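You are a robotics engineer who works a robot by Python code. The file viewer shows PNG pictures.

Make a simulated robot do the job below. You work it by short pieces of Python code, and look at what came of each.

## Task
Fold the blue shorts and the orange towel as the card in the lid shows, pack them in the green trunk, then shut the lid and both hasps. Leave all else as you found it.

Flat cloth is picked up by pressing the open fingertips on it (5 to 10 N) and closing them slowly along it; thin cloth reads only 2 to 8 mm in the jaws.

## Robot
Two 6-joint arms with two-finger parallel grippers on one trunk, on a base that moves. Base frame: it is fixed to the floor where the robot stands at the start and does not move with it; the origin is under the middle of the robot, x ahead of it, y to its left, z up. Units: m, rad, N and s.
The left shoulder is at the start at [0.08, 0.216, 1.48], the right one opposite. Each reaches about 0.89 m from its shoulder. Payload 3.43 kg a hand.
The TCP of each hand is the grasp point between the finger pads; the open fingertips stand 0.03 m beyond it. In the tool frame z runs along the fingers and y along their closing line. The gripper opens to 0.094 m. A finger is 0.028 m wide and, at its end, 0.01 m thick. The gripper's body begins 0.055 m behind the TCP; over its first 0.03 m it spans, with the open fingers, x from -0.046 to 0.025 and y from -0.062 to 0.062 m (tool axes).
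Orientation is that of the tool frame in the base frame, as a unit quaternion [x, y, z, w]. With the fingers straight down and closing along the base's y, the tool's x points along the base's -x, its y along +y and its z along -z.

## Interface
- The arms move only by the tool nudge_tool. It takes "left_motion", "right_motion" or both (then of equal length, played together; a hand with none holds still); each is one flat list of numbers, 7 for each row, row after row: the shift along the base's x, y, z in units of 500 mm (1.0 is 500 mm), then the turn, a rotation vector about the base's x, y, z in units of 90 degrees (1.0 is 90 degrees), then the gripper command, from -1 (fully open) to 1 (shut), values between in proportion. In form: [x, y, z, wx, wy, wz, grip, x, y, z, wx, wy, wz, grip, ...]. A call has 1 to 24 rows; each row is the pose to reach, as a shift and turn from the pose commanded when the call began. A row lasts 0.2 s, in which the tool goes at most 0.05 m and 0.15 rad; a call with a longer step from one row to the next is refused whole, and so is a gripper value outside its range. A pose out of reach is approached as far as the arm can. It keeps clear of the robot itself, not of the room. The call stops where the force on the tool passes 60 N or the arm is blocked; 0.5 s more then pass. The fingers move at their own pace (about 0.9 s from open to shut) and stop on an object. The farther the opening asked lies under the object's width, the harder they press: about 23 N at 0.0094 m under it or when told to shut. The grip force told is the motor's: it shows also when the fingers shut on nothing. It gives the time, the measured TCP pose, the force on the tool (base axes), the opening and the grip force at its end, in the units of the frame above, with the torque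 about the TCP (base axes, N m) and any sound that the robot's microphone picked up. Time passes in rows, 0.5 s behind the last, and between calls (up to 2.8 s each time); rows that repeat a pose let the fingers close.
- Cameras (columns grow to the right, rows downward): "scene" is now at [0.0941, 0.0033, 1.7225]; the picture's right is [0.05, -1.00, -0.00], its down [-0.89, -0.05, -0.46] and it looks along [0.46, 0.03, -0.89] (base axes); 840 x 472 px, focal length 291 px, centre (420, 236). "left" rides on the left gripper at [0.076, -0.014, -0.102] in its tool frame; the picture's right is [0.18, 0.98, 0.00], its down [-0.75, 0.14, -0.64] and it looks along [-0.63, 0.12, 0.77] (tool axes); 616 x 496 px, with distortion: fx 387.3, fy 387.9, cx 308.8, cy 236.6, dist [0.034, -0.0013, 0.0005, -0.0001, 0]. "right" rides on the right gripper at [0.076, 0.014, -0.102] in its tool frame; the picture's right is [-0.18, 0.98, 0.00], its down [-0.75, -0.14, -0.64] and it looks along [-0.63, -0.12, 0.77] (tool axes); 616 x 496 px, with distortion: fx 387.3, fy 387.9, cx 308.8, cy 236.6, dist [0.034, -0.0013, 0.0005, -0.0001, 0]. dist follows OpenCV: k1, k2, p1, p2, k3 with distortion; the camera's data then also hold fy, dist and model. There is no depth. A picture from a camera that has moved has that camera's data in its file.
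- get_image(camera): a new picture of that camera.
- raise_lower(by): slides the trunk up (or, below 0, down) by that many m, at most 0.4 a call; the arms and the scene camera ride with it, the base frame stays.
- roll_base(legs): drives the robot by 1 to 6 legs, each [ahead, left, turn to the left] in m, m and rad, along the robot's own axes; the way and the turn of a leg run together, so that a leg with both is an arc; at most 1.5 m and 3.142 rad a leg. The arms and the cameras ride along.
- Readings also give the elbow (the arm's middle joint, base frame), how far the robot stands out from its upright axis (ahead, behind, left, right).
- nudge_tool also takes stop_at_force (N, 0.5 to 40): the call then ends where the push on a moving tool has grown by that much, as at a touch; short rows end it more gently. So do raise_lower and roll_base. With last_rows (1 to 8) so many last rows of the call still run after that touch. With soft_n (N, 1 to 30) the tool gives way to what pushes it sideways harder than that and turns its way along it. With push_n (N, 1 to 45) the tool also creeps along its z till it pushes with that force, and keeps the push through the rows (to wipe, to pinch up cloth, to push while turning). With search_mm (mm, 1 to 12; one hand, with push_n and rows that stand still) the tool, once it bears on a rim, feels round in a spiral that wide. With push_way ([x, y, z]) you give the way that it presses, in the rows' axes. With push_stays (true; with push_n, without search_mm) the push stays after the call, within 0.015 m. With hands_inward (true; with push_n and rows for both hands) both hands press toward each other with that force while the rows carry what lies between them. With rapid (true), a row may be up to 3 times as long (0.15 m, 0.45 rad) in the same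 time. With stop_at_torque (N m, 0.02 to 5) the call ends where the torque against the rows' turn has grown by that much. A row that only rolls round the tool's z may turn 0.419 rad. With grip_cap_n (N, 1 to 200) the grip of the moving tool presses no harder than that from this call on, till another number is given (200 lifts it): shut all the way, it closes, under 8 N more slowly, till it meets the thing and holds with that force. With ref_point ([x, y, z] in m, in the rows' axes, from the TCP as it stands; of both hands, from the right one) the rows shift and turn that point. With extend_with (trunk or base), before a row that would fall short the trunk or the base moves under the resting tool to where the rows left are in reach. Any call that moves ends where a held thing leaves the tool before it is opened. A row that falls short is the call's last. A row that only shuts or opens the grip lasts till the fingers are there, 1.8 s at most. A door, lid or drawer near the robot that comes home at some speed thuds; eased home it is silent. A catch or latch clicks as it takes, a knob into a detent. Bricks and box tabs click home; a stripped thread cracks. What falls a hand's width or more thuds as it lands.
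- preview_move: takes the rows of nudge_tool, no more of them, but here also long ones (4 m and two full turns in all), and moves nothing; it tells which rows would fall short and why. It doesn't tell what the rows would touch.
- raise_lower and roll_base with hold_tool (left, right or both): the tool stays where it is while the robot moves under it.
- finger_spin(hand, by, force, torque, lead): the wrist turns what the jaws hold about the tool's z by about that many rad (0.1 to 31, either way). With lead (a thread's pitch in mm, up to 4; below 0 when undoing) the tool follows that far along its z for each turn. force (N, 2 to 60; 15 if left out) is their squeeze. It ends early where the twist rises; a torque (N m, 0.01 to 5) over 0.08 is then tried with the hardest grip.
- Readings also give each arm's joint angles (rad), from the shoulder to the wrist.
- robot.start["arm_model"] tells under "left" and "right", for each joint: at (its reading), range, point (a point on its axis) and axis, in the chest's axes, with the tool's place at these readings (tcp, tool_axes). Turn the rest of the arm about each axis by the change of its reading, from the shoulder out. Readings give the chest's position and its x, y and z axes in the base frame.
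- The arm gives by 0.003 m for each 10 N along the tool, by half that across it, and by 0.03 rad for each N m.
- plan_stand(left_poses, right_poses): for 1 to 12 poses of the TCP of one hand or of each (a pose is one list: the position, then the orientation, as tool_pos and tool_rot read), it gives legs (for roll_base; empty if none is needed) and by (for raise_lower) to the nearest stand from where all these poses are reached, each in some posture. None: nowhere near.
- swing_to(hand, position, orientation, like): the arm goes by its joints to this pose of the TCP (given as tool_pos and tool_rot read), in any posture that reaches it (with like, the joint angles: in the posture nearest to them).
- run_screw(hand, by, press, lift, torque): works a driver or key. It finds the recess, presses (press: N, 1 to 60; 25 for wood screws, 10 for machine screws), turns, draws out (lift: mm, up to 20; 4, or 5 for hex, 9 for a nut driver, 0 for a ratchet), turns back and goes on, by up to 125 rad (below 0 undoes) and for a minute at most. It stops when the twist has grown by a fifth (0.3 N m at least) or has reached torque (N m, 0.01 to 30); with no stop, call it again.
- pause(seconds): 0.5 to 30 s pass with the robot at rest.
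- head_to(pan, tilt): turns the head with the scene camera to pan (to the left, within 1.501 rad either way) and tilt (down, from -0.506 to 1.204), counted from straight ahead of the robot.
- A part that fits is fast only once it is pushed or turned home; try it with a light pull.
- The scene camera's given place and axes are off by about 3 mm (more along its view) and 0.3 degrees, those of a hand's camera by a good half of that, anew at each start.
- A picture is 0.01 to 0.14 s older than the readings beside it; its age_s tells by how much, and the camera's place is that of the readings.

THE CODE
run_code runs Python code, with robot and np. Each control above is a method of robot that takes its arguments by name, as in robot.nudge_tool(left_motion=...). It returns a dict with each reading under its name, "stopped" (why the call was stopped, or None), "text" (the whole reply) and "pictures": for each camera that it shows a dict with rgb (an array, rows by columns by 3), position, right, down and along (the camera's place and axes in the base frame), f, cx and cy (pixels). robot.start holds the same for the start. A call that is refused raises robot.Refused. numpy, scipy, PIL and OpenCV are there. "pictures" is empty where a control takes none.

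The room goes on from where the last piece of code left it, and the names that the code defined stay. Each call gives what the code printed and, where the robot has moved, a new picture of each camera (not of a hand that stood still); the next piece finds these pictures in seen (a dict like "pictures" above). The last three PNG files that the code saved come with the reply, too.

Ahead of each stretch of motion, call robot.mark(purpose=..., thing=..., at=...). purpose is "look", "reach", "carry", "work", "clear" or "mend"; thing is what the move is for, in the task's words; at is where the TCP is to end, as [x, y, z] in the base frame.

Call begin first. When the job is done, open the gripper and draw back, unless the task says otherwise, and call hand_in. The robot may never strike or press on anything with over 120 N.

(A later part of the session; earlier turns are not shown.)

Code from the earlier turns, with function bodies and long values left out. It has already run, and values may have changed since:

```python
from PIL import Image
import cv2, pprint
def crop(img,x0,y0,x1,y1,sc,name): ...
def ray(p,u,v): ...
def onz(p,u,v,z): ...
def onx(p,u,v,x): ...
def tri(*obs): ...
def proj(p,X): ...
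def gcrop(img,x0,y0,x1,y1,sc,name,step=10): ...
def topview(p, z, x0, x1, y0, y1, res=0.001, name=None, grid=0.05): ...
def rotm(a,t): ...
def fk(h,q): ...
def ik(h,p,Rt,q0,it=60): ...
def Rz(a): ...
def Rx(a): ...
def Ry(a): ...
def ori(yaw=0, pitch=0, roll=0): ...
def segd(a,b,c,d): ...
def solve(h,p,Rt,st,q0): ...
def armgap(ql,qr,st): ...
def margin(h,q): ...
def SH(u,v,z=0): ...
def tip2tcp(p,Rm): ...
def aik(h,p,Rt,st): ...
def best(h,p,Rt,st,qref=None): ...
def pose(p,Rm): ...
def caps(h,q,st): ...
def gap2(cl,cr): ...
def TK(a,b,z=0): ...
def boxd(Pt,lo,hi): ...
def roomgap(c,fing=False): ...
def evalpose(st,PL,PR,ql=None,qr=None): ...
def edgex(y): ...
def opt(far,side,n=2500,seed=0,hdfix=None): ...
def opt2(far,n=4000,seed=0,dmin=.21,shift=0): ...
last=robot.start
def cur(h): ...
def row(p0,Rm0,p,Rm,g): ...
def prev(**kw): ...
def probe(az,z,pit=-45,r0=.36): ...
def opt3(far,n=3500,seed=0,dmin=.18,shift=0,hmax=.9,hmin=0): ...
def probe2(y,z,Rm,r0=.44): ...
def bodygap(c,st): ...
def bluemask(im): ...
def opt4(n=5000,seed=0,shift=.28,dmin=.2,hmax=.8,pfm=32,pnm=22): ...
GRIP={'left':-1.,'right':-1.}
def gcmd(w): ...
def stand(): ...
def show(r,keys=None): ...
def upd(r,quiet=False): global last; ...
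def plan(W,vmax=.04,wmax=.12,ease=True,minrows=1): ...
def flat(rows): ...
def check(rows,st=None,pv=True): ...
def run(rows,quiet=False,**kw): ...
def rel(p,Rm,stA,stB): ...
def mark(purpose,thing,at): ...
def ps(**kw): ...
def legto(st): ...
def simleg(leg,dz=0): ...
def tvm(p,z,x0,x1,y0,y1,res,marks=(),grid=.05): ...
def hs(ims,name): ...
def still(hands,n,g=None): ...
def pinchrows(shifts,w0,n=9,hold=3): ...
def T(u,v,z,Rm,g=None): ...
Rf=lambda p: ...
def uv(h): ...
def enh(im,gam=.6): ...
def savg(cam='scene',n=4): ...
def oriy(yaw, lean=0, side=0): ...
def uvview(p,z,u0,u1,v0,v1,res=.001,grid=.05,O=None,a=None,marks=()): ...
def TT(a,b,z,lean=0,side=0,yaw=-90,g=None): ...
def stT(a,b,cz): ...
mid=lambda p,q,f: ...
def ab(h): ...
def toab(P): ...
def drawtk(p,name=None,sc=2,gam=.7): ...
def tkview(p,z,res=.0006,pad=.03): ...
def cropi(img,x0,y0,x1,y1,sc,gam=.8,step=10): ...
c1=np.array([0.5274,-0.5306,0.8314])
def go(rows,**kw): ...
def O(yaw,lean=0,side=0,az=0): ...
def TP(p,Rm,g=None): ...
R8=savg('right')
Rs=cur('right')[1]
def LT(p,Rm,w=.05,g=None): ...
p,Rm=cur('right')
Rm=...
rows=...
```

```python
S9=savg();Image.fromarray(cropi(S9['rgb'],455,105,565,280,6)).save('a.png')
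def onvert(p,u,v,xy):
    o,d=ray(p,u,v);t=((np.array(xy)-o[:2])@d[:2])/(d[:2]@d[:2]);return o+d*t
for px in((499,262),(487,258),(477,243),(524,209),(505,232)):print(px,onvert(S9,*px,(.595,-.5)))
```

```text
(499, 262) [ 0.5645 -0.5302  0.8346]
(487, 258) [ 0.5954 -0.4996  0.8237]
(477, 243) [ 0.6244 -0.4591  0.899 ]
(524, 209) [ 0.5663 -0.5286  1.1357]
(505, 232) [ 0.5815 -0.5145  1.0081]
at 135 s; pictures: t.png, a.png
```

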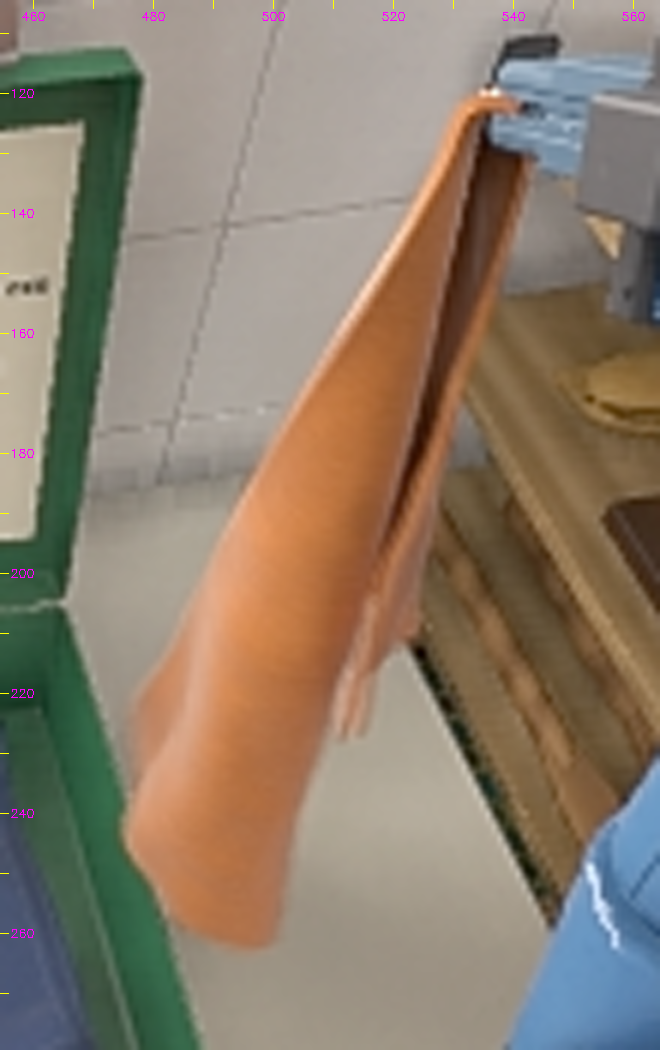

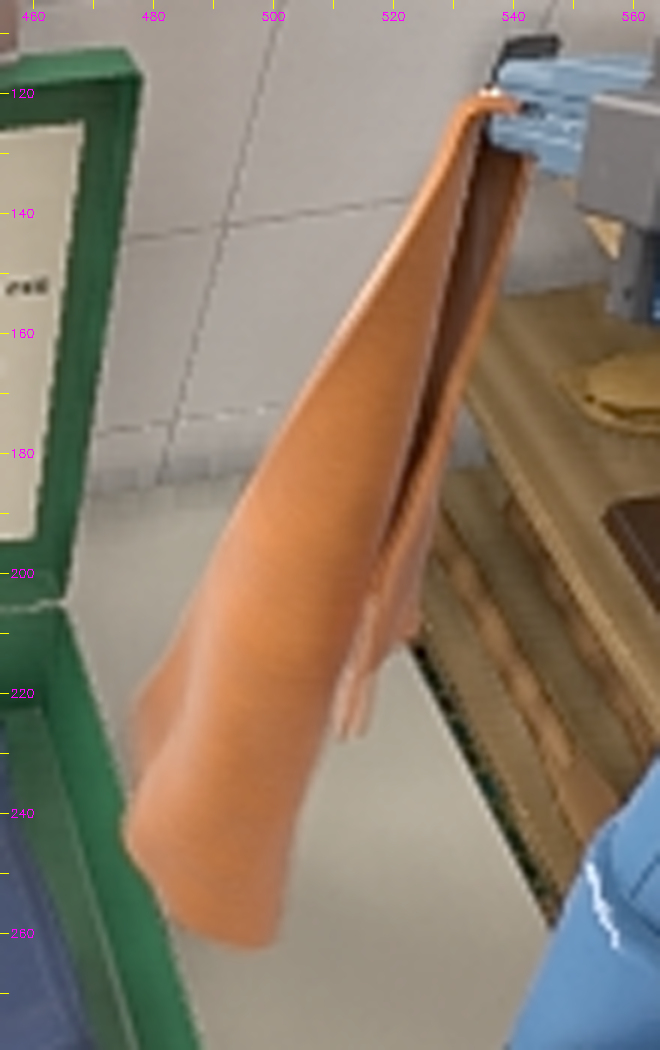

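```python
s=stand();stE=(0.10,0.22,-0.075,s[3])
def RP(x,y,z,st=None):
    st=st or stand();return Rz(st[2])@np.array([x,y,0])+np.array([st[0],st[1],z])
hd=np.degrees(s[2])
rows=plan({'right':[TP(RP(.56,-.26,1.455),O(87,64,0,hd)),TP(RP(.60,-.08,1.45),O(90,64,0,hd-18))],
           'left':[TP(RP(.50,.16,1.06),O(-50,35,0,hd-15)),TP(RP(.46,.085,1.15),O(0,82,0,hd-42),gcmd(.06))]},vmax=.03,wmax=.13)
mark('carry','orange towel',tip2tcp(RP(.60,-.08,1.45,stE),O(90,64,0,hd-18)))
r=go(rows)
```

```text
rows 16 room L (0.155, 'lid', 'body', '0') R (0.139, 'shelf', 'cam', '0') arms (0.13, 'body', 'upper', '15') margin {'left': 0.03, 'right': -1.0} jump 0.93
NOT RUN: right hand would fall short: row 4, 5, 6, 7, 8, 9, 10 (row 4: joint 5 at its end (1 is at the shoulder); short by 0.008 m and 0.0 rad; another posture of the arm reaches the last pose; with extend_with the robot looks for a place from which the rows are in reach)
at 135 s; pictures: scene
```

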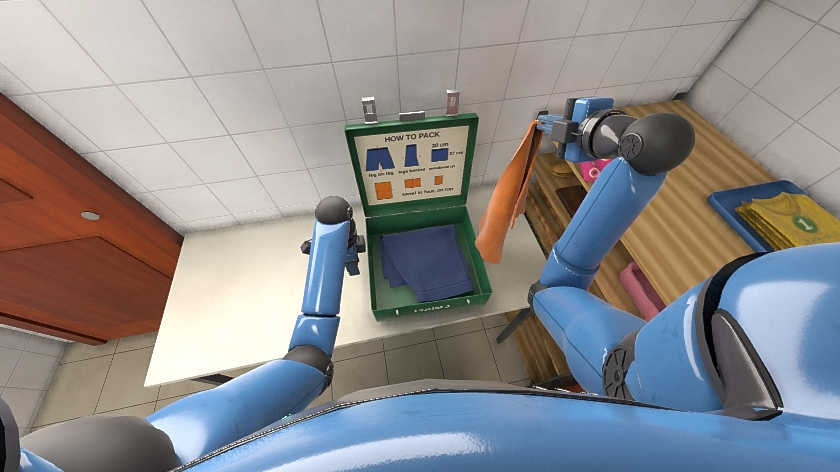

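```python
rows=plan({'right':[TP(RP(.565,-.29,1.445),O(87,76,0,hd)),TP(RP(.61,-.09,1.445),O(90,74,0,hd-18))],
           'left':[TP(RP(.50,.16,1.06),O(-50,38,0,hd-15)),TP(RP(.47,.09,1.17),O(0,82,0,hd-42),gcmd(.06))]},vmax=.03,wmax=.13)
r=go(rows)
if r and not r['stopped']:
    leg=legto(stE);print(leg,simleg(leg));upd(robot.roll_base(legs=[leg]))
```

```text
rows 17 room L (0.155, 'lid', 'body', '0') R (0.136, 'shelf', 'cam', '0') arms (0.151, 'body', 'upper', '16') margin {'left': 0.03, 'right': -1.0} jump 0.35
NOT RUN: right hand would fall short: row 9 (row 9: joint 3 at its end (1 is at the shoulder); short by 0.016 m and 0.035 rad; another posture of the arm reaches the last pose; with extend_with the robot looks for a place from which the rows are in reach)
at 135 s; pictures: scene
```

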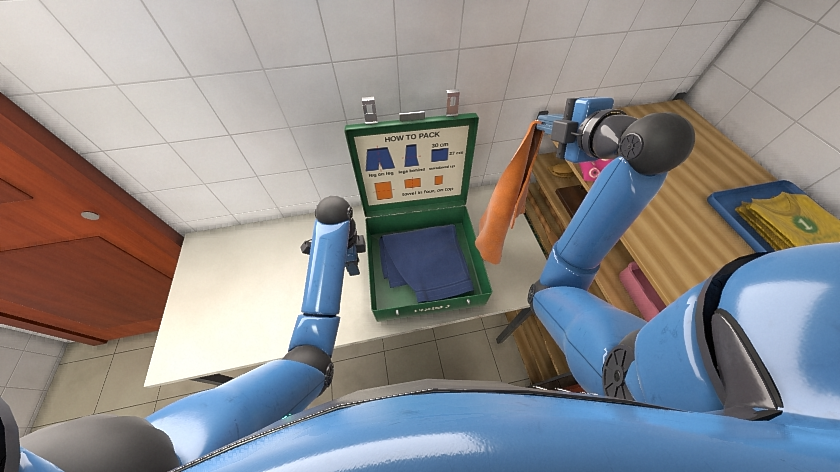

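```python
rows=plan({'right':[TP(RP(.605,-.29,1.44),O(87,73,0,hd)),TP(RP(.615,-.09,1.44),O(90,73,0,hd-18))],
           'left':[TP(RP(.50,.16,1.06),O(-50,38,0,hd-15)),TP(RP(.47,.09,1.17),O(0,82,0,hd-42),gcmd(.06))]},vmax=.03,wmax=.13)
r=go(rows)
if r and not r['stopped']:
    leg=legto(stE);print(leg,simleg(leg));upd(robot.roll_base(legs=[leg]))
```

```text
rows 17 room L (0.155, 'lid', 'body', '0') R (0.136, 'shelf', 'cam', '0') arms (0.152, 'body', 'upper', '16') margin {'left': 0.03, 'right': 0.1} jump 0.14
t=138.8 stopped=None st=[ 0.079 -0.115 -0.112  1.5  ]
 l p=[ 0.5356 -0.0559  1.1738] z=[ 0.66 -0.74 -0.14] F=[0.6, 1.6, 2.8] w=0.0608 gf=0.1
 r p=[ 0.654  -0.2619  1.4489] z=[ 0.87 -0.39 -0.29] F=[-2.1, -2.1, -1.3] w=0.0031 gf=5.9
left joints allow a turn about the tool's z of: [1.92, -4.014] |right joints allow a turn about the tool's z of: [4.189, -1.571] |stops so far: 2
[-0.010029292481356245, 0.3357520658602176, 0.037236405531429234] (0.14986309922061616, 'lid', np.str_('fing'), 'right', np.float64(0.0))
t=142.3 stopped=None st=[ 0.099  0.224 -0.075  1.5  ]
 l p=[0.5538 0.3003 1.174 ] z=[ 0.69 -0.71 -0.14] F=[-1.8, 1.1, 2.6] w=0.0608 gf=0.0
 r p=[0.6795 0.0992 1.4492] z=[ 0.89 -0.36 -0.29] F=[-2.8, -3.8, -0.4] w=0.0031 gf=6.6
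stops so far: 2
at 143 s; pictures: scene, right, left
```

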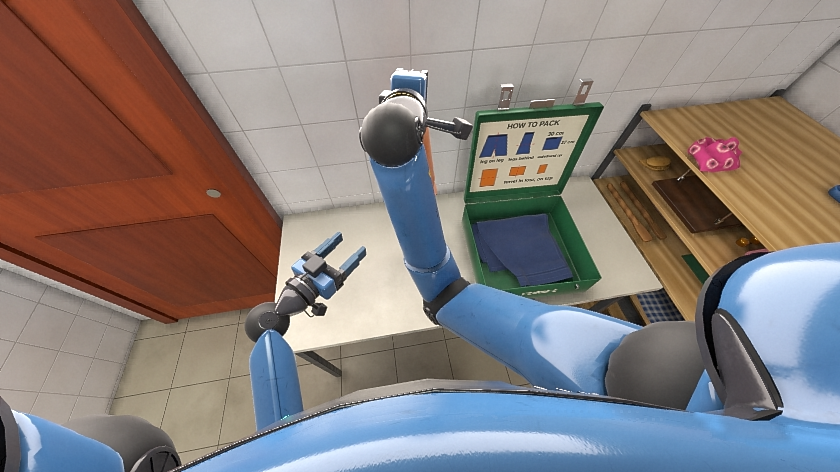

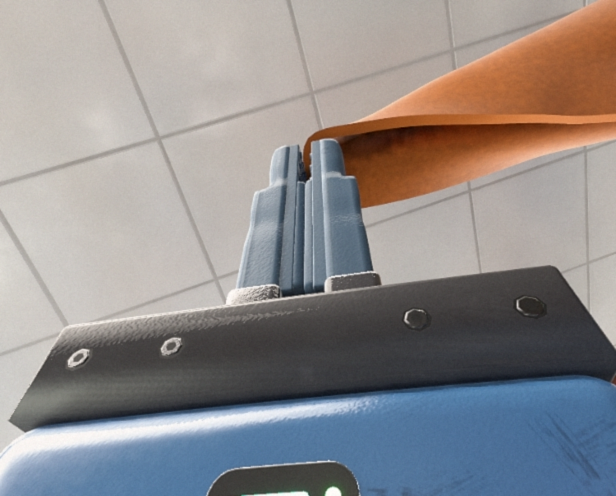

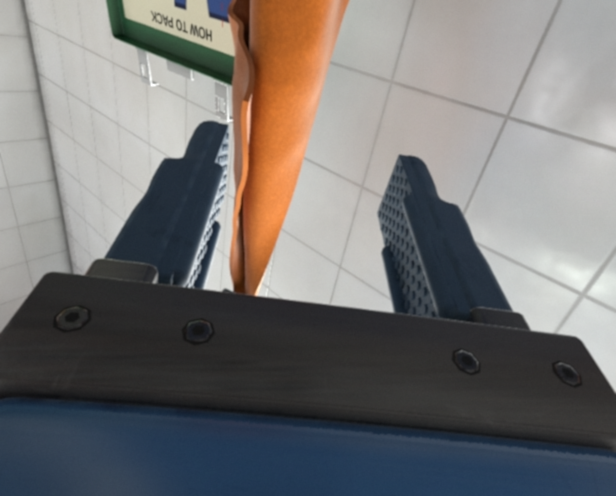

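```python
L10=savg('left');Image.fromarray(cropi(L10['rgb'],170,0,380,300,4)).save('a.png')
for px in((235,10),(247,25),(245,100),(240,200),(300,0)):print(px,onvert(L10,*px,(.70,.09)))
import os;os.remove('/tmp/t.png')
def cropi(img,x0,y0,x1,y1,sc,gam=.8,step=10):
    im=cv2.resize(enh(img,gam)[y0:y1,x0:x1],None,fx=sc,fy=sc,interpolation=cv2.INTER_CUBIC).copy()
    for x in range((x0//step+1)*step,x1,step):
        X=int((x-x0+.5)*sc); cv2.line(im,(X,0),(X,8),(255,255,0),1)
        if x%(2*step)==0: cv2.putText(im,str(x),(X-12,20),0,.4,(255,0,255),1)
    for y in range((y0//step+1)*step,y1,step):
        Y=int((y-y0+.5)*sc); cv2.line(im,(0,Y),(8,Y),(255,255,0),1)
        if y%(2*step)==0: cv2.putText(im,str(y),(10,Y+4),0,.4,(255,0,255),1)
    return im
```

```text
(235, 10) [0.6825 0.077  1.135 ]
(247, 25) [0.6909 0.0829 1.1438]
(245, 100) [0.6938 0.085  1.2026]
(240, 200) [0.697  0.0875 1.3034]
(300, 0) [0.7201 0.1097 1.1191]
at 148 s; pictures: a.png
```

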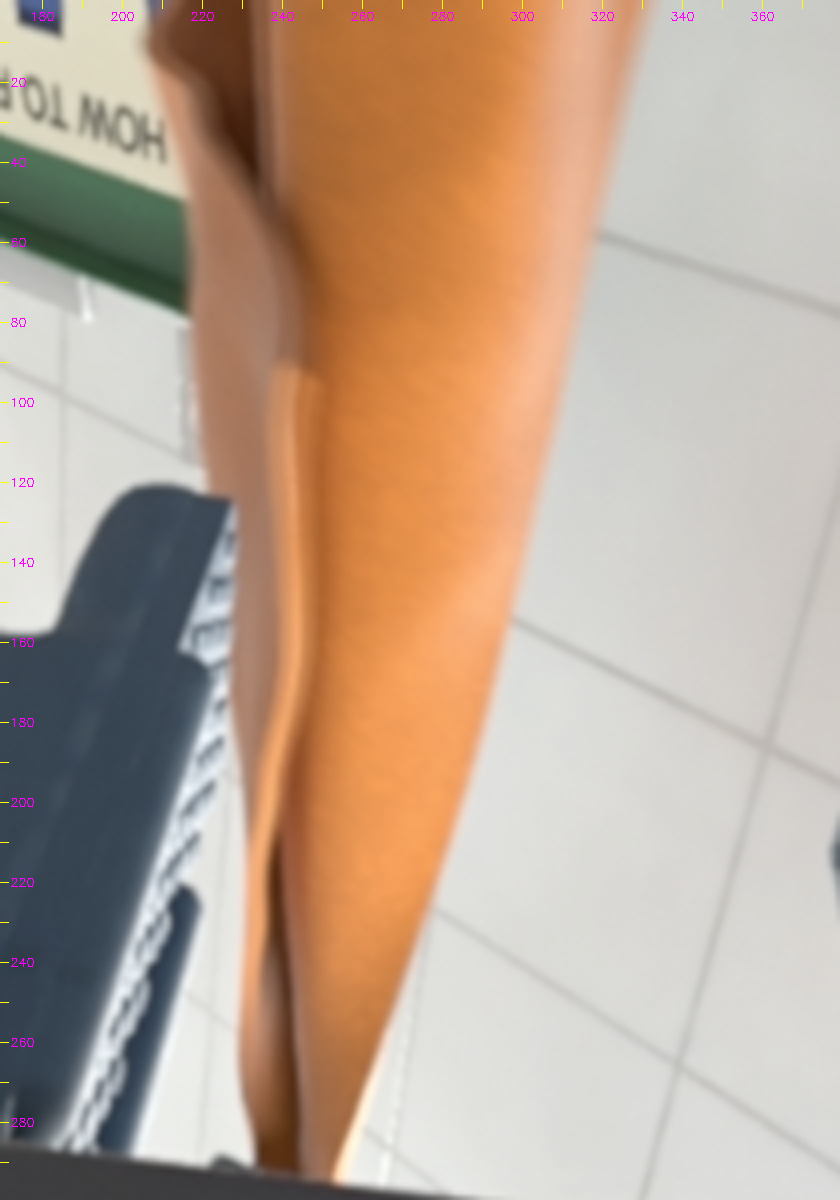

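```python
ims=[robot.get_image(camera='left')['pictures']['left'] for i in range(4)]
hs([cropi(p['rgb'],190,0,300,260,3) for p in ims],'a.png')
Sx=savg();Rx_=savg('right');hs([cropi(Sx['rgb'],400,110,470,230,6),cropi(Rx_['rgb'],280,0,616,240,3)],'b.png')
```

```text
at 148 s; pictures: a.png, b.png
```

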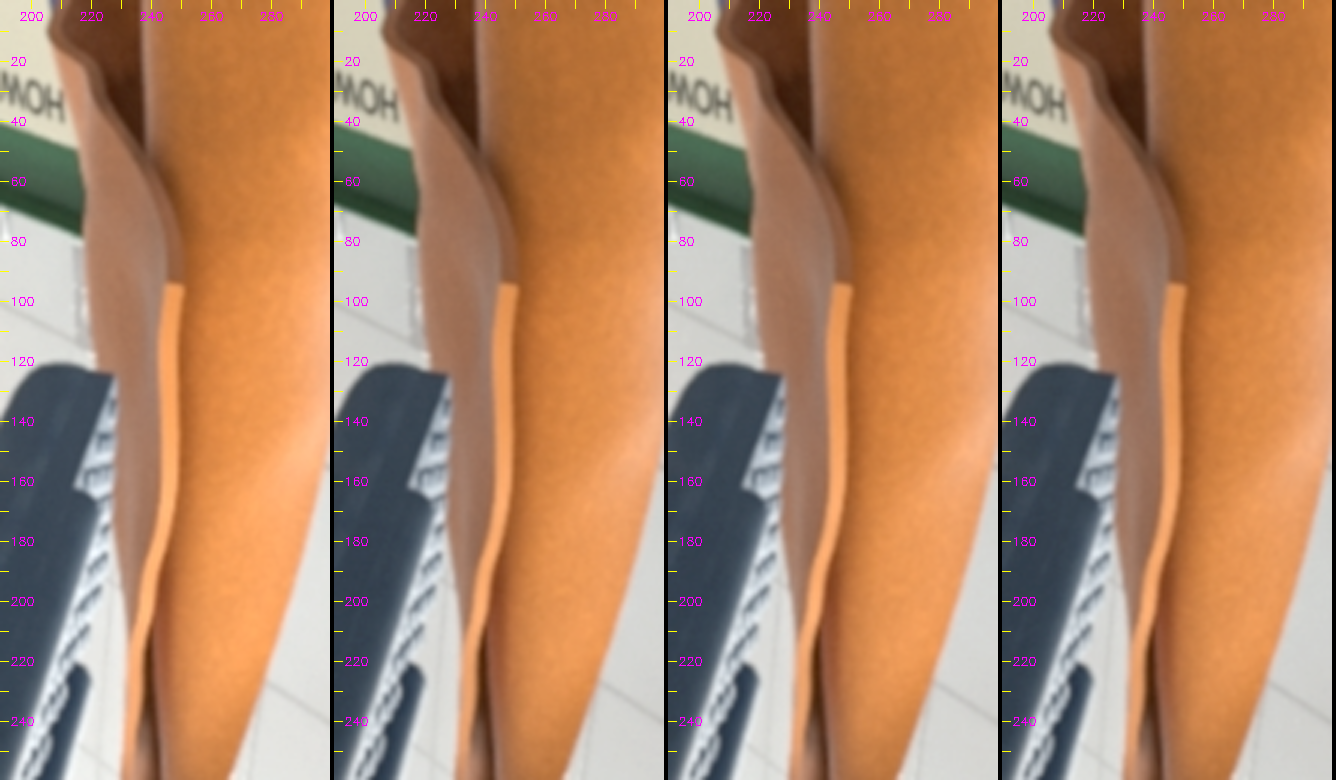

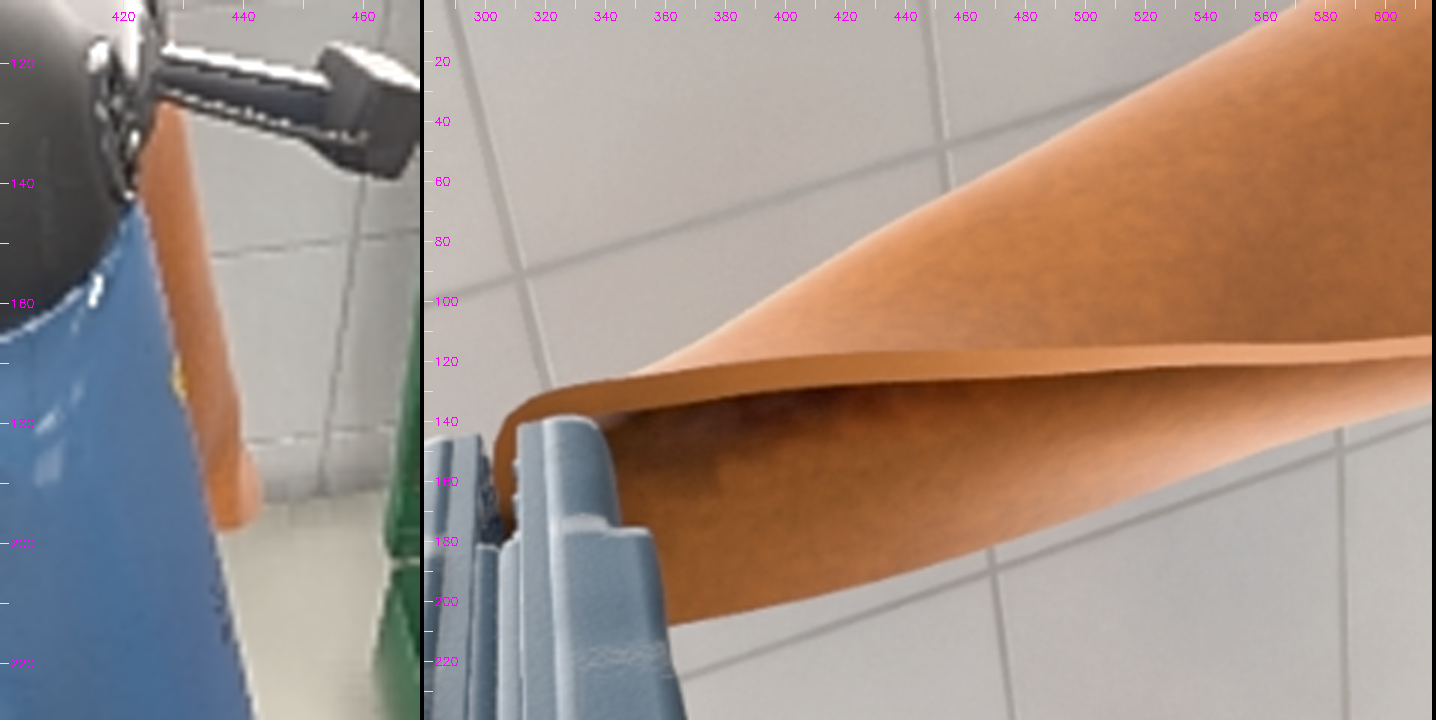

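```python
L10=ims[-1];o,d=ray(L10,247.5,94);print(o,d,[o+d*t for t in(.24,.28,.32)],cur('left')[0]+.03*cur('left')[1][:,2])
est=o+d*.26;Rl=O(0,86,0,-52)
rows=plan({'left':[TP(est-Rl[:,2]*.07+[0,0,-.005],Rl)]},vmax=.02)
mark('reach','orange towel',est)
r=go(rows)
L11=savg('left',2);Image.fromarray(cropi(L11['rgb'],150,0,450,290,4)).save('a.png')
```

```text
[0.4655 0.3694 1.1138] [ 0.6139 -0.7573  0.2227] [array([0.6128, 0.1876, 1.1673]), array([0.6374, 0.1574, 1.1762]), array([0.662 , 0.1271, 1.1851])] [0.5745 0.2789 1.1699]
rows 4 room L (0.282, 'table', 'cam', '3') R (0.297, 'lid', 'body', '0') arms (0.124, 'body', 'upper', '3') margin {'left': 0.36, 'right': 9.0} jump 0.06
t=149.5 stopped=None st=[ 0.099  0.222 -0.075  1.5  ]
 l p=[0.5643 0.2505 1.1738] z=[ 0.62 -0.78 -0.07] F=[-1.7, 0.0, 2.8] w=0.0608 gf=0.1
 r p=[0.6795 0.097  1.449 ] z=[ 0.89 -0.36 -0.29] F=[-2.0, -3.7, -0.2] w=0.0031 gf=6.6
left joints allow a turn about the tool's z of: [1.745, -4.189] |stops so far: 2
at 150 s; pictures: scene, left, a.png
```

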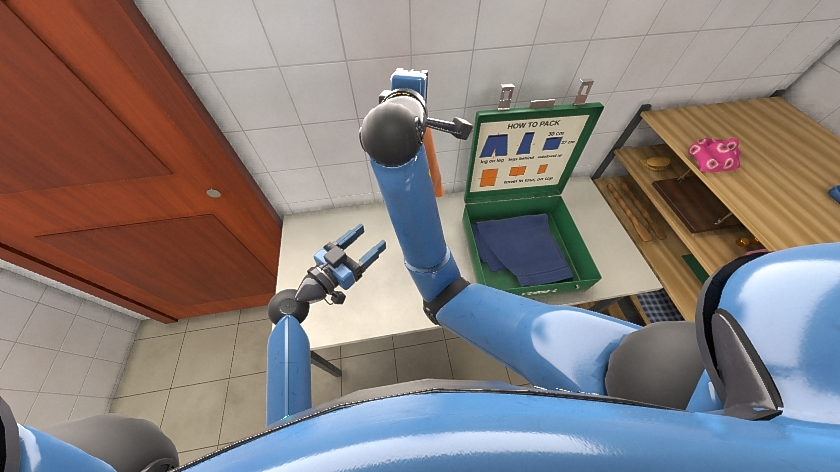

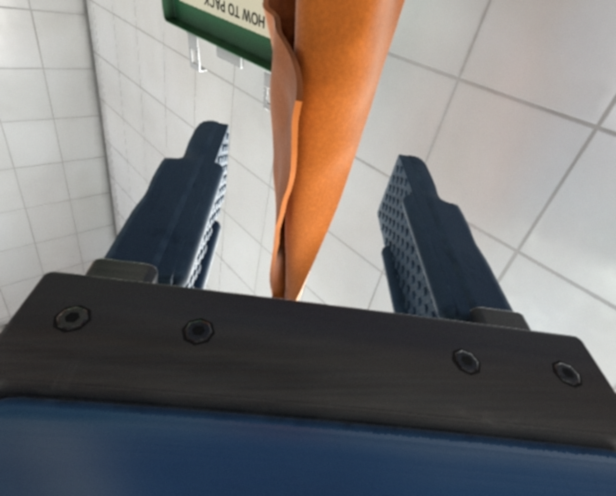

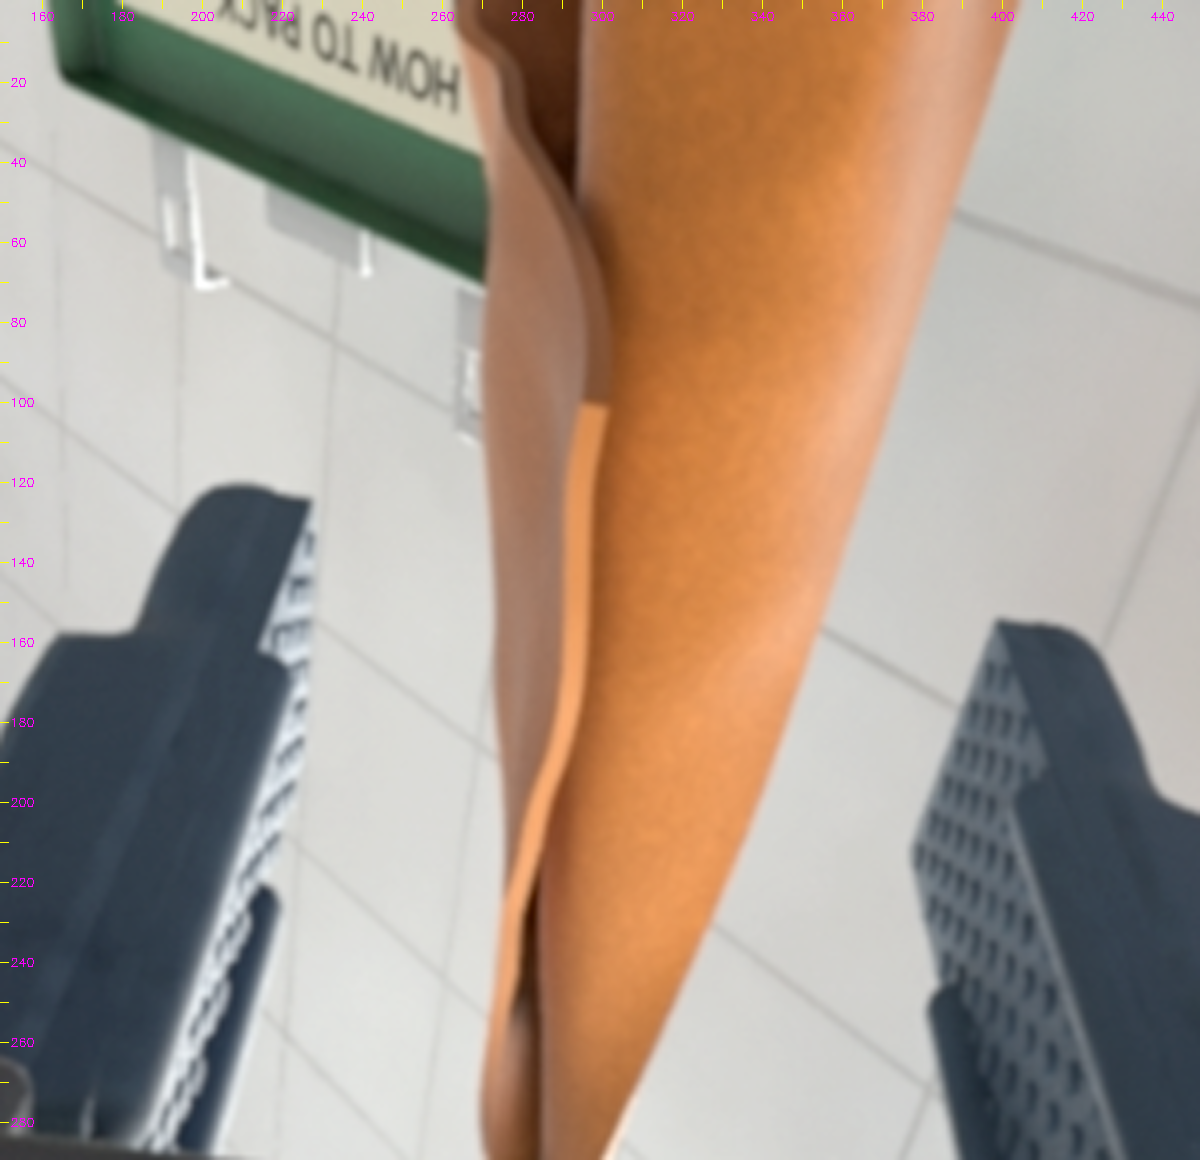

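```python
L10s=dict(L10);L10s['position']=L10['position']+np.array([0,-.0022,0])
c2,e=tri((L10s,247.5,94),(L11,298,101));print('c2',c2,e,np.linalg.norm(c2-L10s['position']))
def curve_pts(pa,A,pb,B):
    # intersect rays of polyline A with the surface swept by polyline B
    B=np.array(B,float);Bd=np.vstack([B[i]+(B[i+1]-B[i])*np.linspace(0,1,15)[:,None] for i in range(len(B)-1)])
    for a in A:
        rs=[tri((pa,*a),(pb,*b)) for b in Bd];k=int(np.argmin([r[1][0] for r in rs]));print(a,Bd[k].round(0),rs[k][0],round(rs[k][1][0],4))
print('e1');curve_pts(L10s,[(246,130),(244,175),(237,205),(233,240)],L11,[(298,101),(294,125),(293,165),(289,188),(282,207),(277,232),(274,260)])
print('e3');curve_pts(L10s,[(247,75),(239,52),(226,33),(220,20)],L11,[(298,101),(299,80),(293,56),(280,34),(275,14),(266,6)])
print('e2 silhouette');curve_pts(L10s,[(238,5),(239,35)],L11,[(295,0),(294,45)])
print('outer silhouette',tri((L10s,293,150),(L11,353,160)))
print(cur('right')[0]+.03*cur('right')[1][:,2])
```

```text
c2 [0.6774 0.1034 1.1917] [0.0016239472447302065, 0.0016239472447301608] 0.347155794432092
e1
(246, 130) [294. 125.] [ 0.8528 -0.1058  1.3076] 0.0003
(244, 175) [290. 180.] [0.7331 0.0444 1.2991] 0.0001
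(237, 205) [281. 212.] [0.7109 0.0641 1.3232] 0.0
(233, 240) [275. 252.] [0.6793 0.102  1.3379] 0.0
e3
(247, 75) [275.  14.] [0.3653 0.4934 1.0833] 0.001
(239, 52) [299.  80.] [0.5781 0.2184 1.1403] 0.0012
(226, 33) [295.  65.] [0.5598 0.2357 1.1309] 0.0
(220, 20) [296.  70.] [0.5374 0.2639 1.1242] 0.0
e2 silhouette
(238, 5) [295.   0.] [0.6872 0.07   1.1322] 0.0014
(239, 35) [294.  26.] [ 0.7853 -0.0528  1.1691] 0.0
outer silhouette (array([0.7074, 0.1407, 1.2278]), [0.0023869244484427264, 0.002386924448442785])
[0.7061 0.0862 1.4402]
at 150 s; pictures: none, as the robot has not moved
```

```python
Rl=O(0,88,0,-52)
rows=plan({'left':[TP(c2-Rl[:,2]*.065+[0,0,.008]-Rl[:,1]*.008,Rl,gcmd(.05))]},vmax=.025)
r=go(rows)
L12=savg('left',2);Image.fromarray(cropi(L12['rgb'],150,0,480,290,4)).save('a.png');print(proj(L12,c2))
```

```text
rows 6 room L (0.285, 'table', 'cam', '0') R (0.296, 'lid', 'body', '0') arms (0.099, 'body', 'fore', '5') margin {'left': 0.44, 'right': 9.0} jump 0.06
t=151.6 stopped=None st=[ 0.099  0.222 -0.075  1.5  ]
 l p=[0.6128 0.1725 1.2028] z=[ 0.62 -0.79 -0.04] F=[-1.0, 0.2, 2.2] w=0.0511 gf=0.1
 r p=[0.6797 0.0969 1.4489] z=[ 0.89 -0.36 -0.29] F=[-2.2, -3.4, -0.5] w=0.0031 gf=6.5
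left joints allow a turn about the tool's z of: [1.92, -3.84] |stops so far: 2
[[329.3292  93.6137]]
at 152 s; pictures: scene, left, a.png
```

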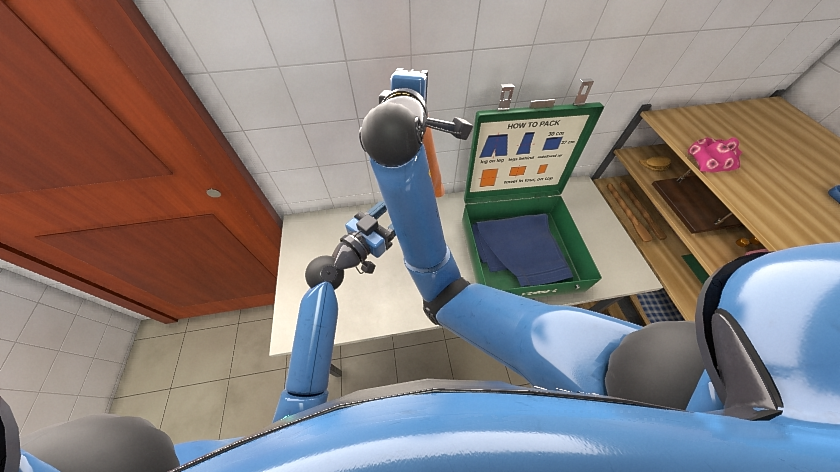

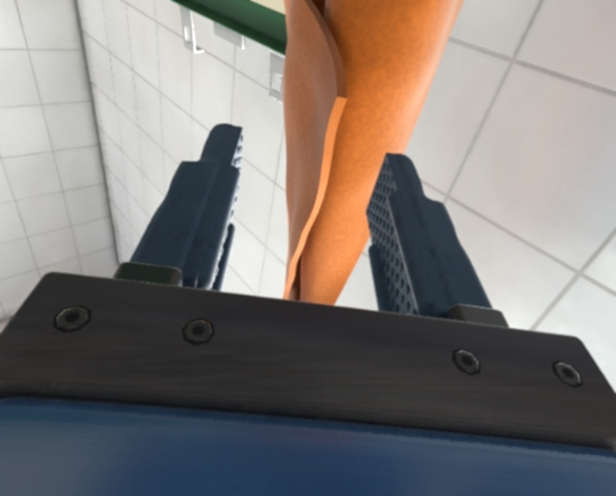

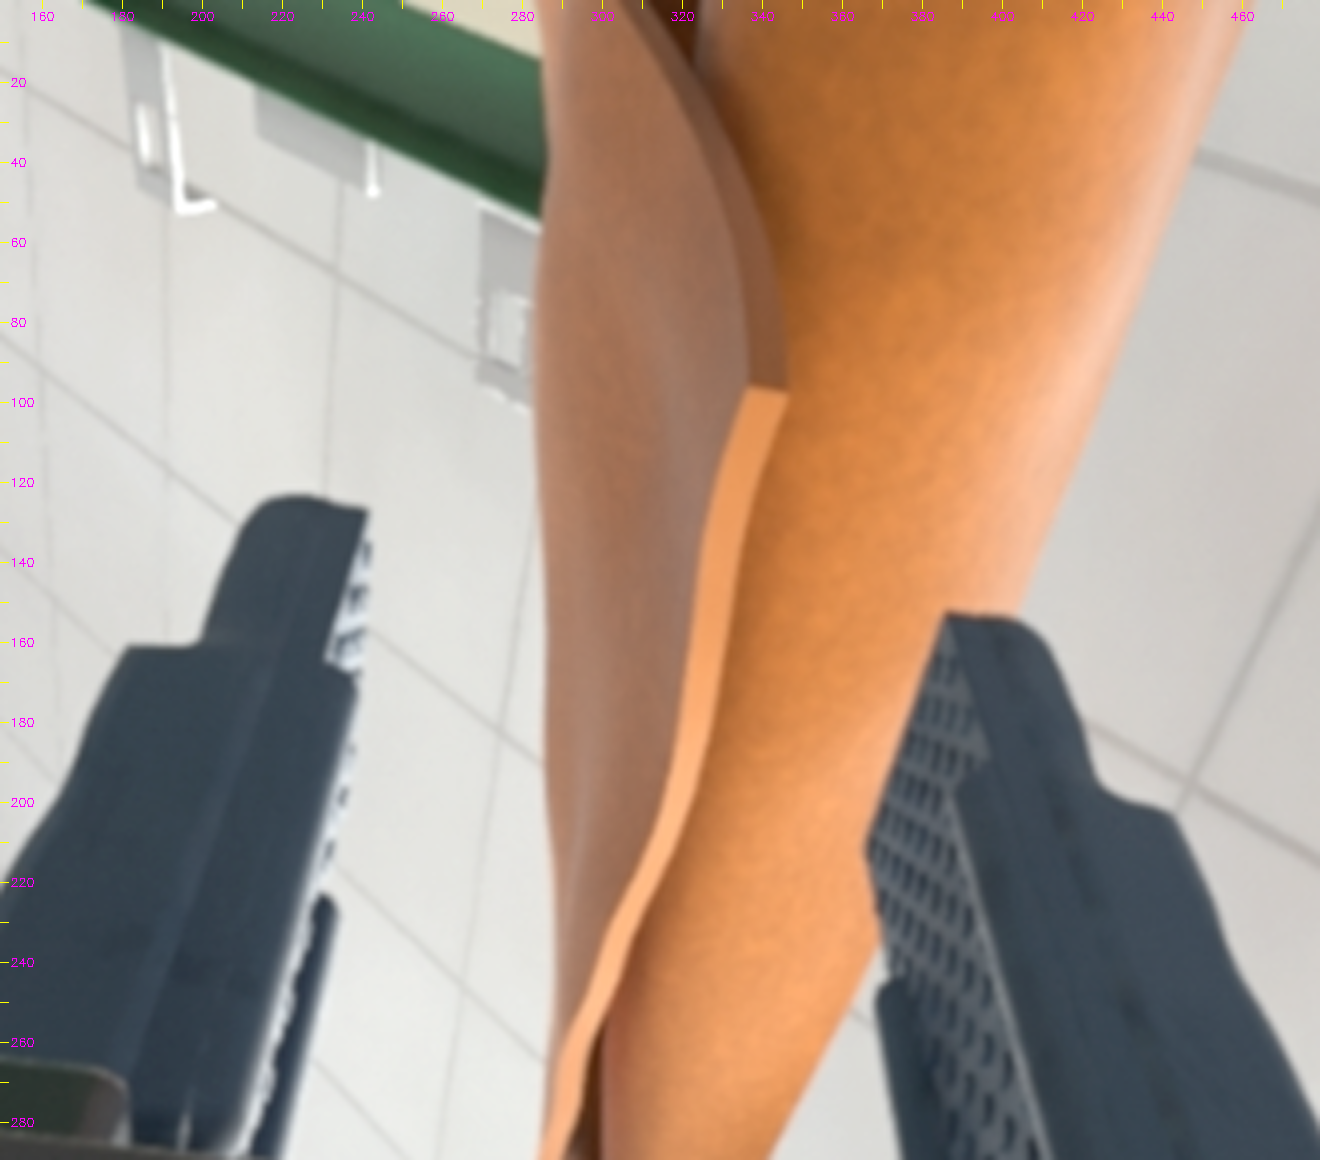

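```python
for obs in(((L10s,247.5,94),(L11,298,101),(L12,341.5,97)),((L11,298,101),(L12,341.5,97)),((L10s,247.5,94),(L12,341.5,97))):
    X,e=tri(*obs);p,Rm=cur('left');print(X,e,'tool',Rm.T@(X-p),np.linalg.norm(X-L12['position']))
print(L10s['position'],L11['position'],L12['position'])
# the e2 panel: where the edge e3 crosses it and its outer silhouette
for a,b in(((294,56),(324,22)),((353,160),(396,170))):
    X,e=tri((L11,*a),(L12,*b));print(X,e,'tool',Rm.T@(X-p))
```

```text
[0.6516 0.1353 1.1806] [0.001849071340913196, 0.0025335620140213948, 0.0013566289303785799] tool [0.0203 0.0075 0.054 ] 0.16781661207292212
[0.6288 0.1583 1.1704] [0.000463746289039715, 0.0004637462890395577] tool [0.0317 0.0038 0.0222] 0.13382313212961117
[0.6586 0.1296 1.1831] [0.0007633538755499259, 0.0007633538755497691] tool [0.0175 0.0095 0.0627] 0.17713472310366818
[0.4655 0.3672 1.1138] [0.486  0.3264 1.1064] [0.536  0.2465 1.1313]
[0.6603 0.1092 1.1593] [0.0005475515569431448, 0.0005475515569434755] tool [ 0.0405 -0.0018  0.0807]
[0.7417 0.1147 1.2427] [0.0009983393223819974, 0.0009983393223818857] tool [-0.0444  0.0657  0.1236]
at 152 s; pictures: none, as the robot has not moved
```

```python
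for obs in(((L10,247.5,94),(L11,298,101),(L12,341.5,97)),((L10,247.5,94),(L11,298,101)),((L10,247.5,94),(L12,341.5,97))):
    X,e=tri(*obs);print(X,e,'tool',Rm.T@(X-p),np.linalg.norm(X-L12['position']))
hs([cropi(L10['rgb'],232,80,264,112,14,step=5),cropi(L11['rgb'],282,85,314,117,14,step=5),cropi(L12['rgb'],326,81,358,113,14,step=5)],'a.png')
print((c1-R8['position'])@R8['along']);hs([cropi(R8['rgb'],320,100,352,132,14,step=5)],'b.png')
```

```text
[0.6566 0.1305 1.1826] [0.0023016406369457, 0.0031862713997181597, 0.0013837435484796213] tool [0.018  0.0085 0.0608] 0.17502225728504386
[0.686  0.0941 1.1951] [0.0022083641034715746, 0.0022083641034713456] tool [0.0037 0.0092 0.107 ] 0.2231181351465726
[0.6655 0.1232 1.1857] [0.000589448518110533, 0.0005894485181102752] tool [0.0144 0.011  0.0719] 0.18691815981691198
0.17648424
at 152 s; pictures: a.png, b.png
```

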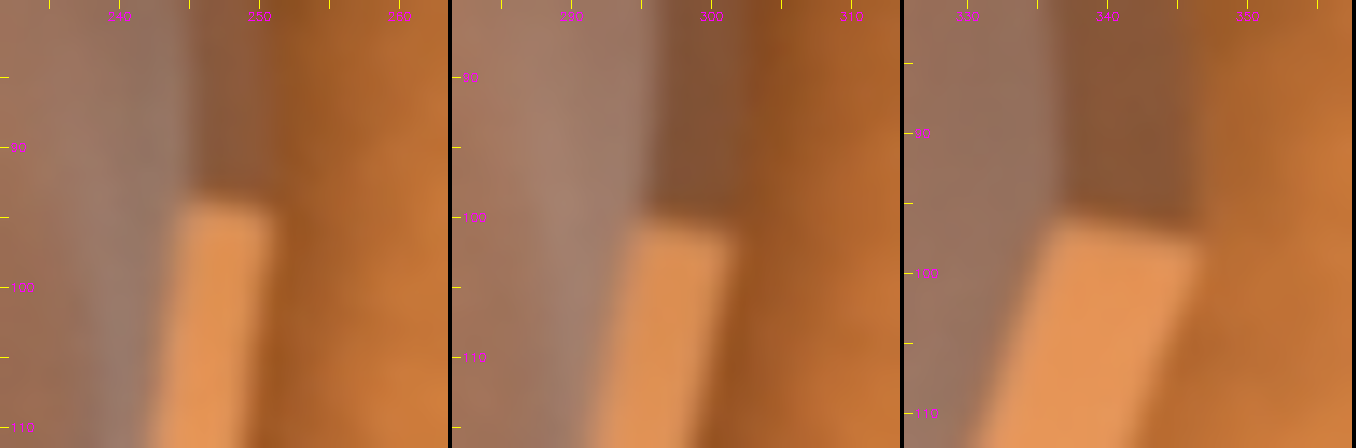

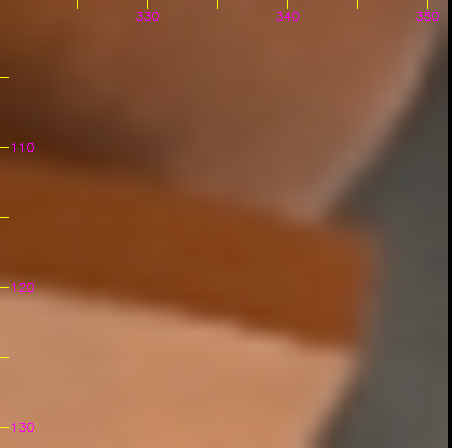

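```python
o,d=ray(L12,341.5,97);c2=o+d*.197;print(c2)
Rl=O(0,84,0,-63)
rows=plan({'left':[TP(c2-Rl[:,2]*.006+[0,0,.008]-Rl[:,1]*.002,Rl,gcmd(.034))]},vmax=.015)
r=go(rows)
L13=savg('left',2);Image.fromarray(cropi(L13['rgb'],150,0,480,290,4)).save('a.png');print(proj(L13,c2))
```

```text
[0.6728 0.1166 1.1881]
rows 5 room L (0.308, 'table', 'cam', '0') R (0.296, 'lid', 'body', '0') arms (0.103, 'body', 'fore', '0') margin {'left': 0.55, 'right': 9.0} jump 0.07
t=152.9 stopped=None st=[ 0.1    0.222 -0.075  1.5  ]
 l p=[0.6549 0.1484 1.2   ] z=[ 0.45 -0.89 -0.1 ] F=[-0.3, -0.5, 2.8] w=0.0359 gf=0.1
 r p=[0.6798 0.0969 1.4488] z=[ 0.89 -0.36 -0.29] F=[-2.7, -4.0, -0.9] w=0.0031 gf=6.7
left joints allow a turn about the tool's z of: [1.92, -4.014] |stops so far: 2
[[319.7554 141.6845]]
at 153 s; pictures: scene, left, a.png
```

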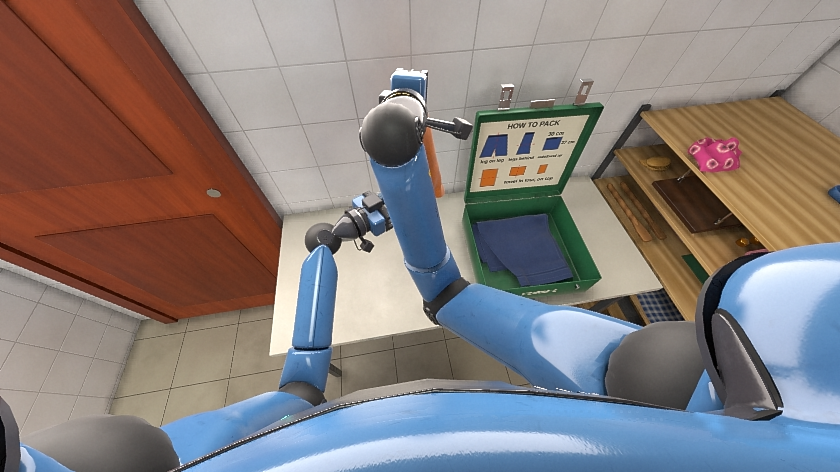

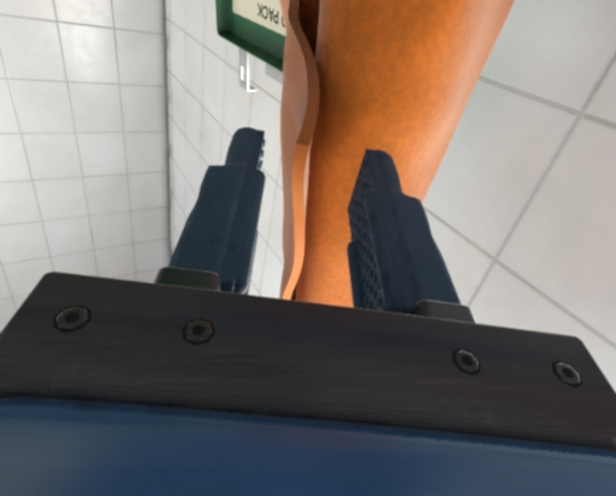

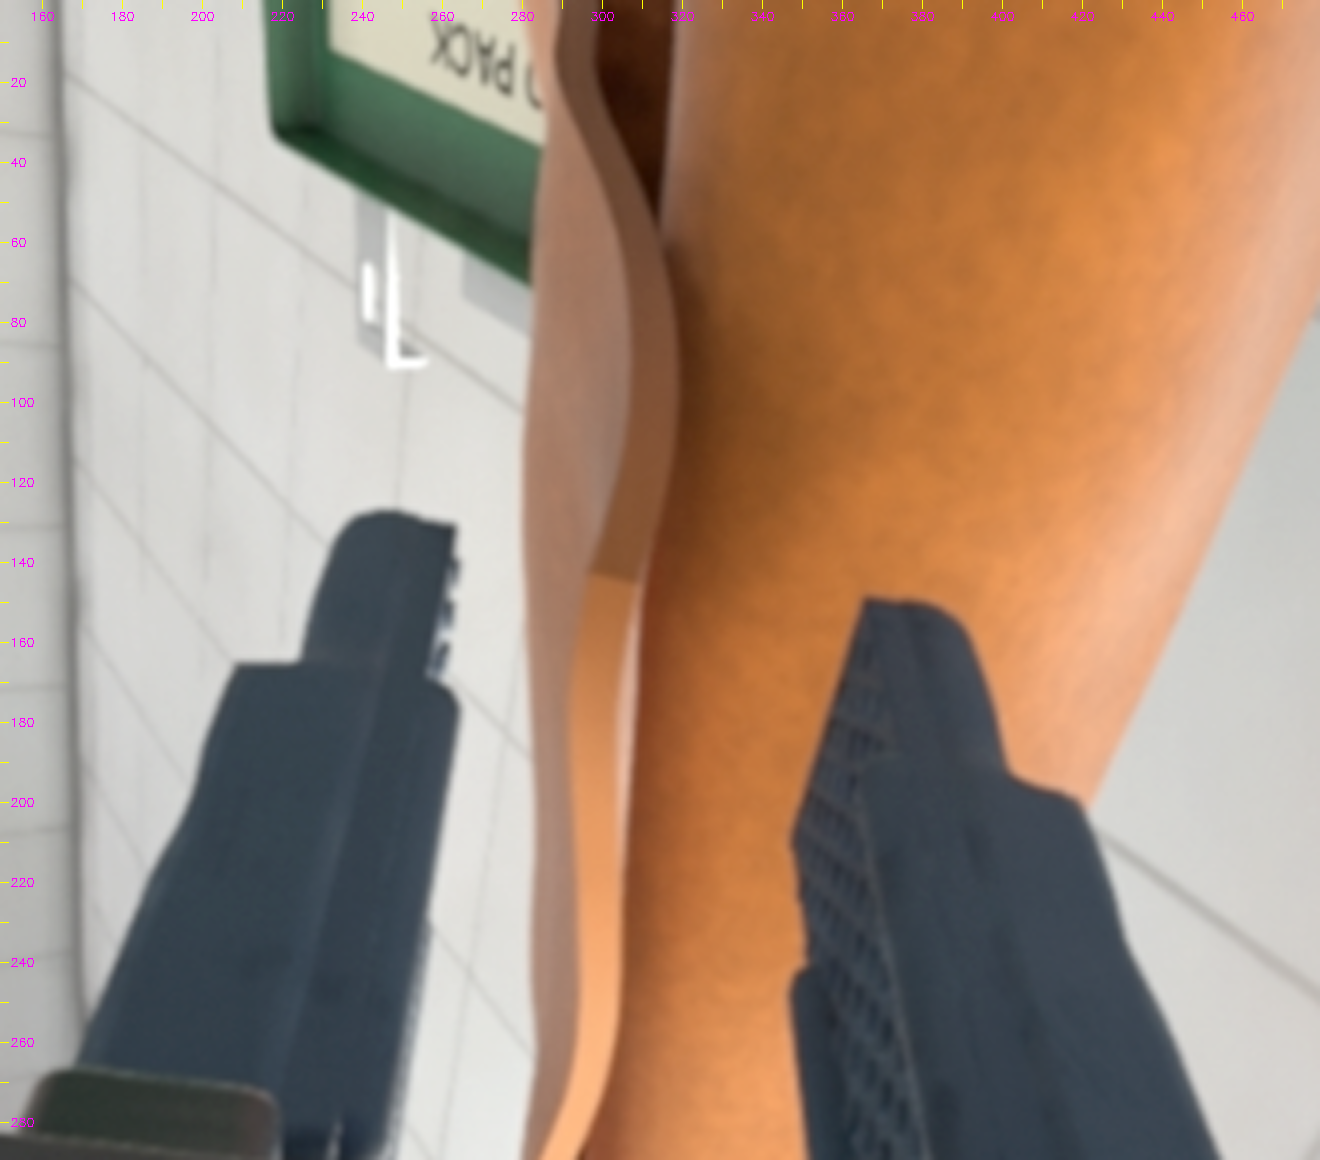

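```python
p,Rm=cur('left')
for obs in(((L12,341.5,97),(L13,303,143.5)),((L10,247.5,94),(L12,341.5,97),(L13,303,143.5)),((L10,247.5,94),(L13,303,143.5))):
    X,e=tri(*obs);print(X,e,'tool',Rm.T@(X-p),(X-L13['position'])@L13['along'])
print(L13['position'])
```

```text
[0.6554 0.1332 1.1812] [0.0003062319259038752, 0.00030623192590372204] tool [ 0.0174 -0.0063  0.0156] 0.1287581424787413
[0.6573 0.1315 1.1826] [0.001273680298716398, 0.0008899117291440495, 0.0006955705684695042] tool [ 0.0158 -0.0054  0.0178] 0.13157890819383794
[0.6566 0.1327 1.1826] [0.0009154811152337957, 0.0009154811152335356] tool [ 0.0159 -0.0056  0.0164] 0.13042284703278728
[0.5918 0.2398 1.135 ]
at 153 s; pictures: none, as the robot has not moved
```

```python
p,Rm=cur('left');q=p+Rm@np.array([.005,-.003,.011]);g0=GRIP['left']
rows={'left':[(p+(q-p)*.5,Rm,g0),(q,Rm,g0)]+[(q,Rm,gcmd(w)) for w in(.025,.016,.008,0,0,0)]}
mark('work','orange towel',q)
r=run(rows)
L14=savg('left',2);Image.fromarray(cropi(L14['rgb'],150,0,480,290,4)).save('a.png')
```

```text
t=155.9 stopped=None st=[ 0.099  0.222 -0.075  1.5  ]
 l p=[0.6565 0.1377 1.1936] z=[ 0.45 -0.89 -0.1 ] F=[-1.3, -0.3, 1.7] w=0.0062 gf=23.1
 r p=[0.6796 0.097  1.4489] z=[ 0.89 -0.36 -0.29] F=[-2.9, -3.7, -0.9] w=0.0031 gf=6.2
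left joints allow a turn about the tool's z of: [1.92, -4.014] |stops so far: 2
at 156 s; pictures: scene, left, a.png
```

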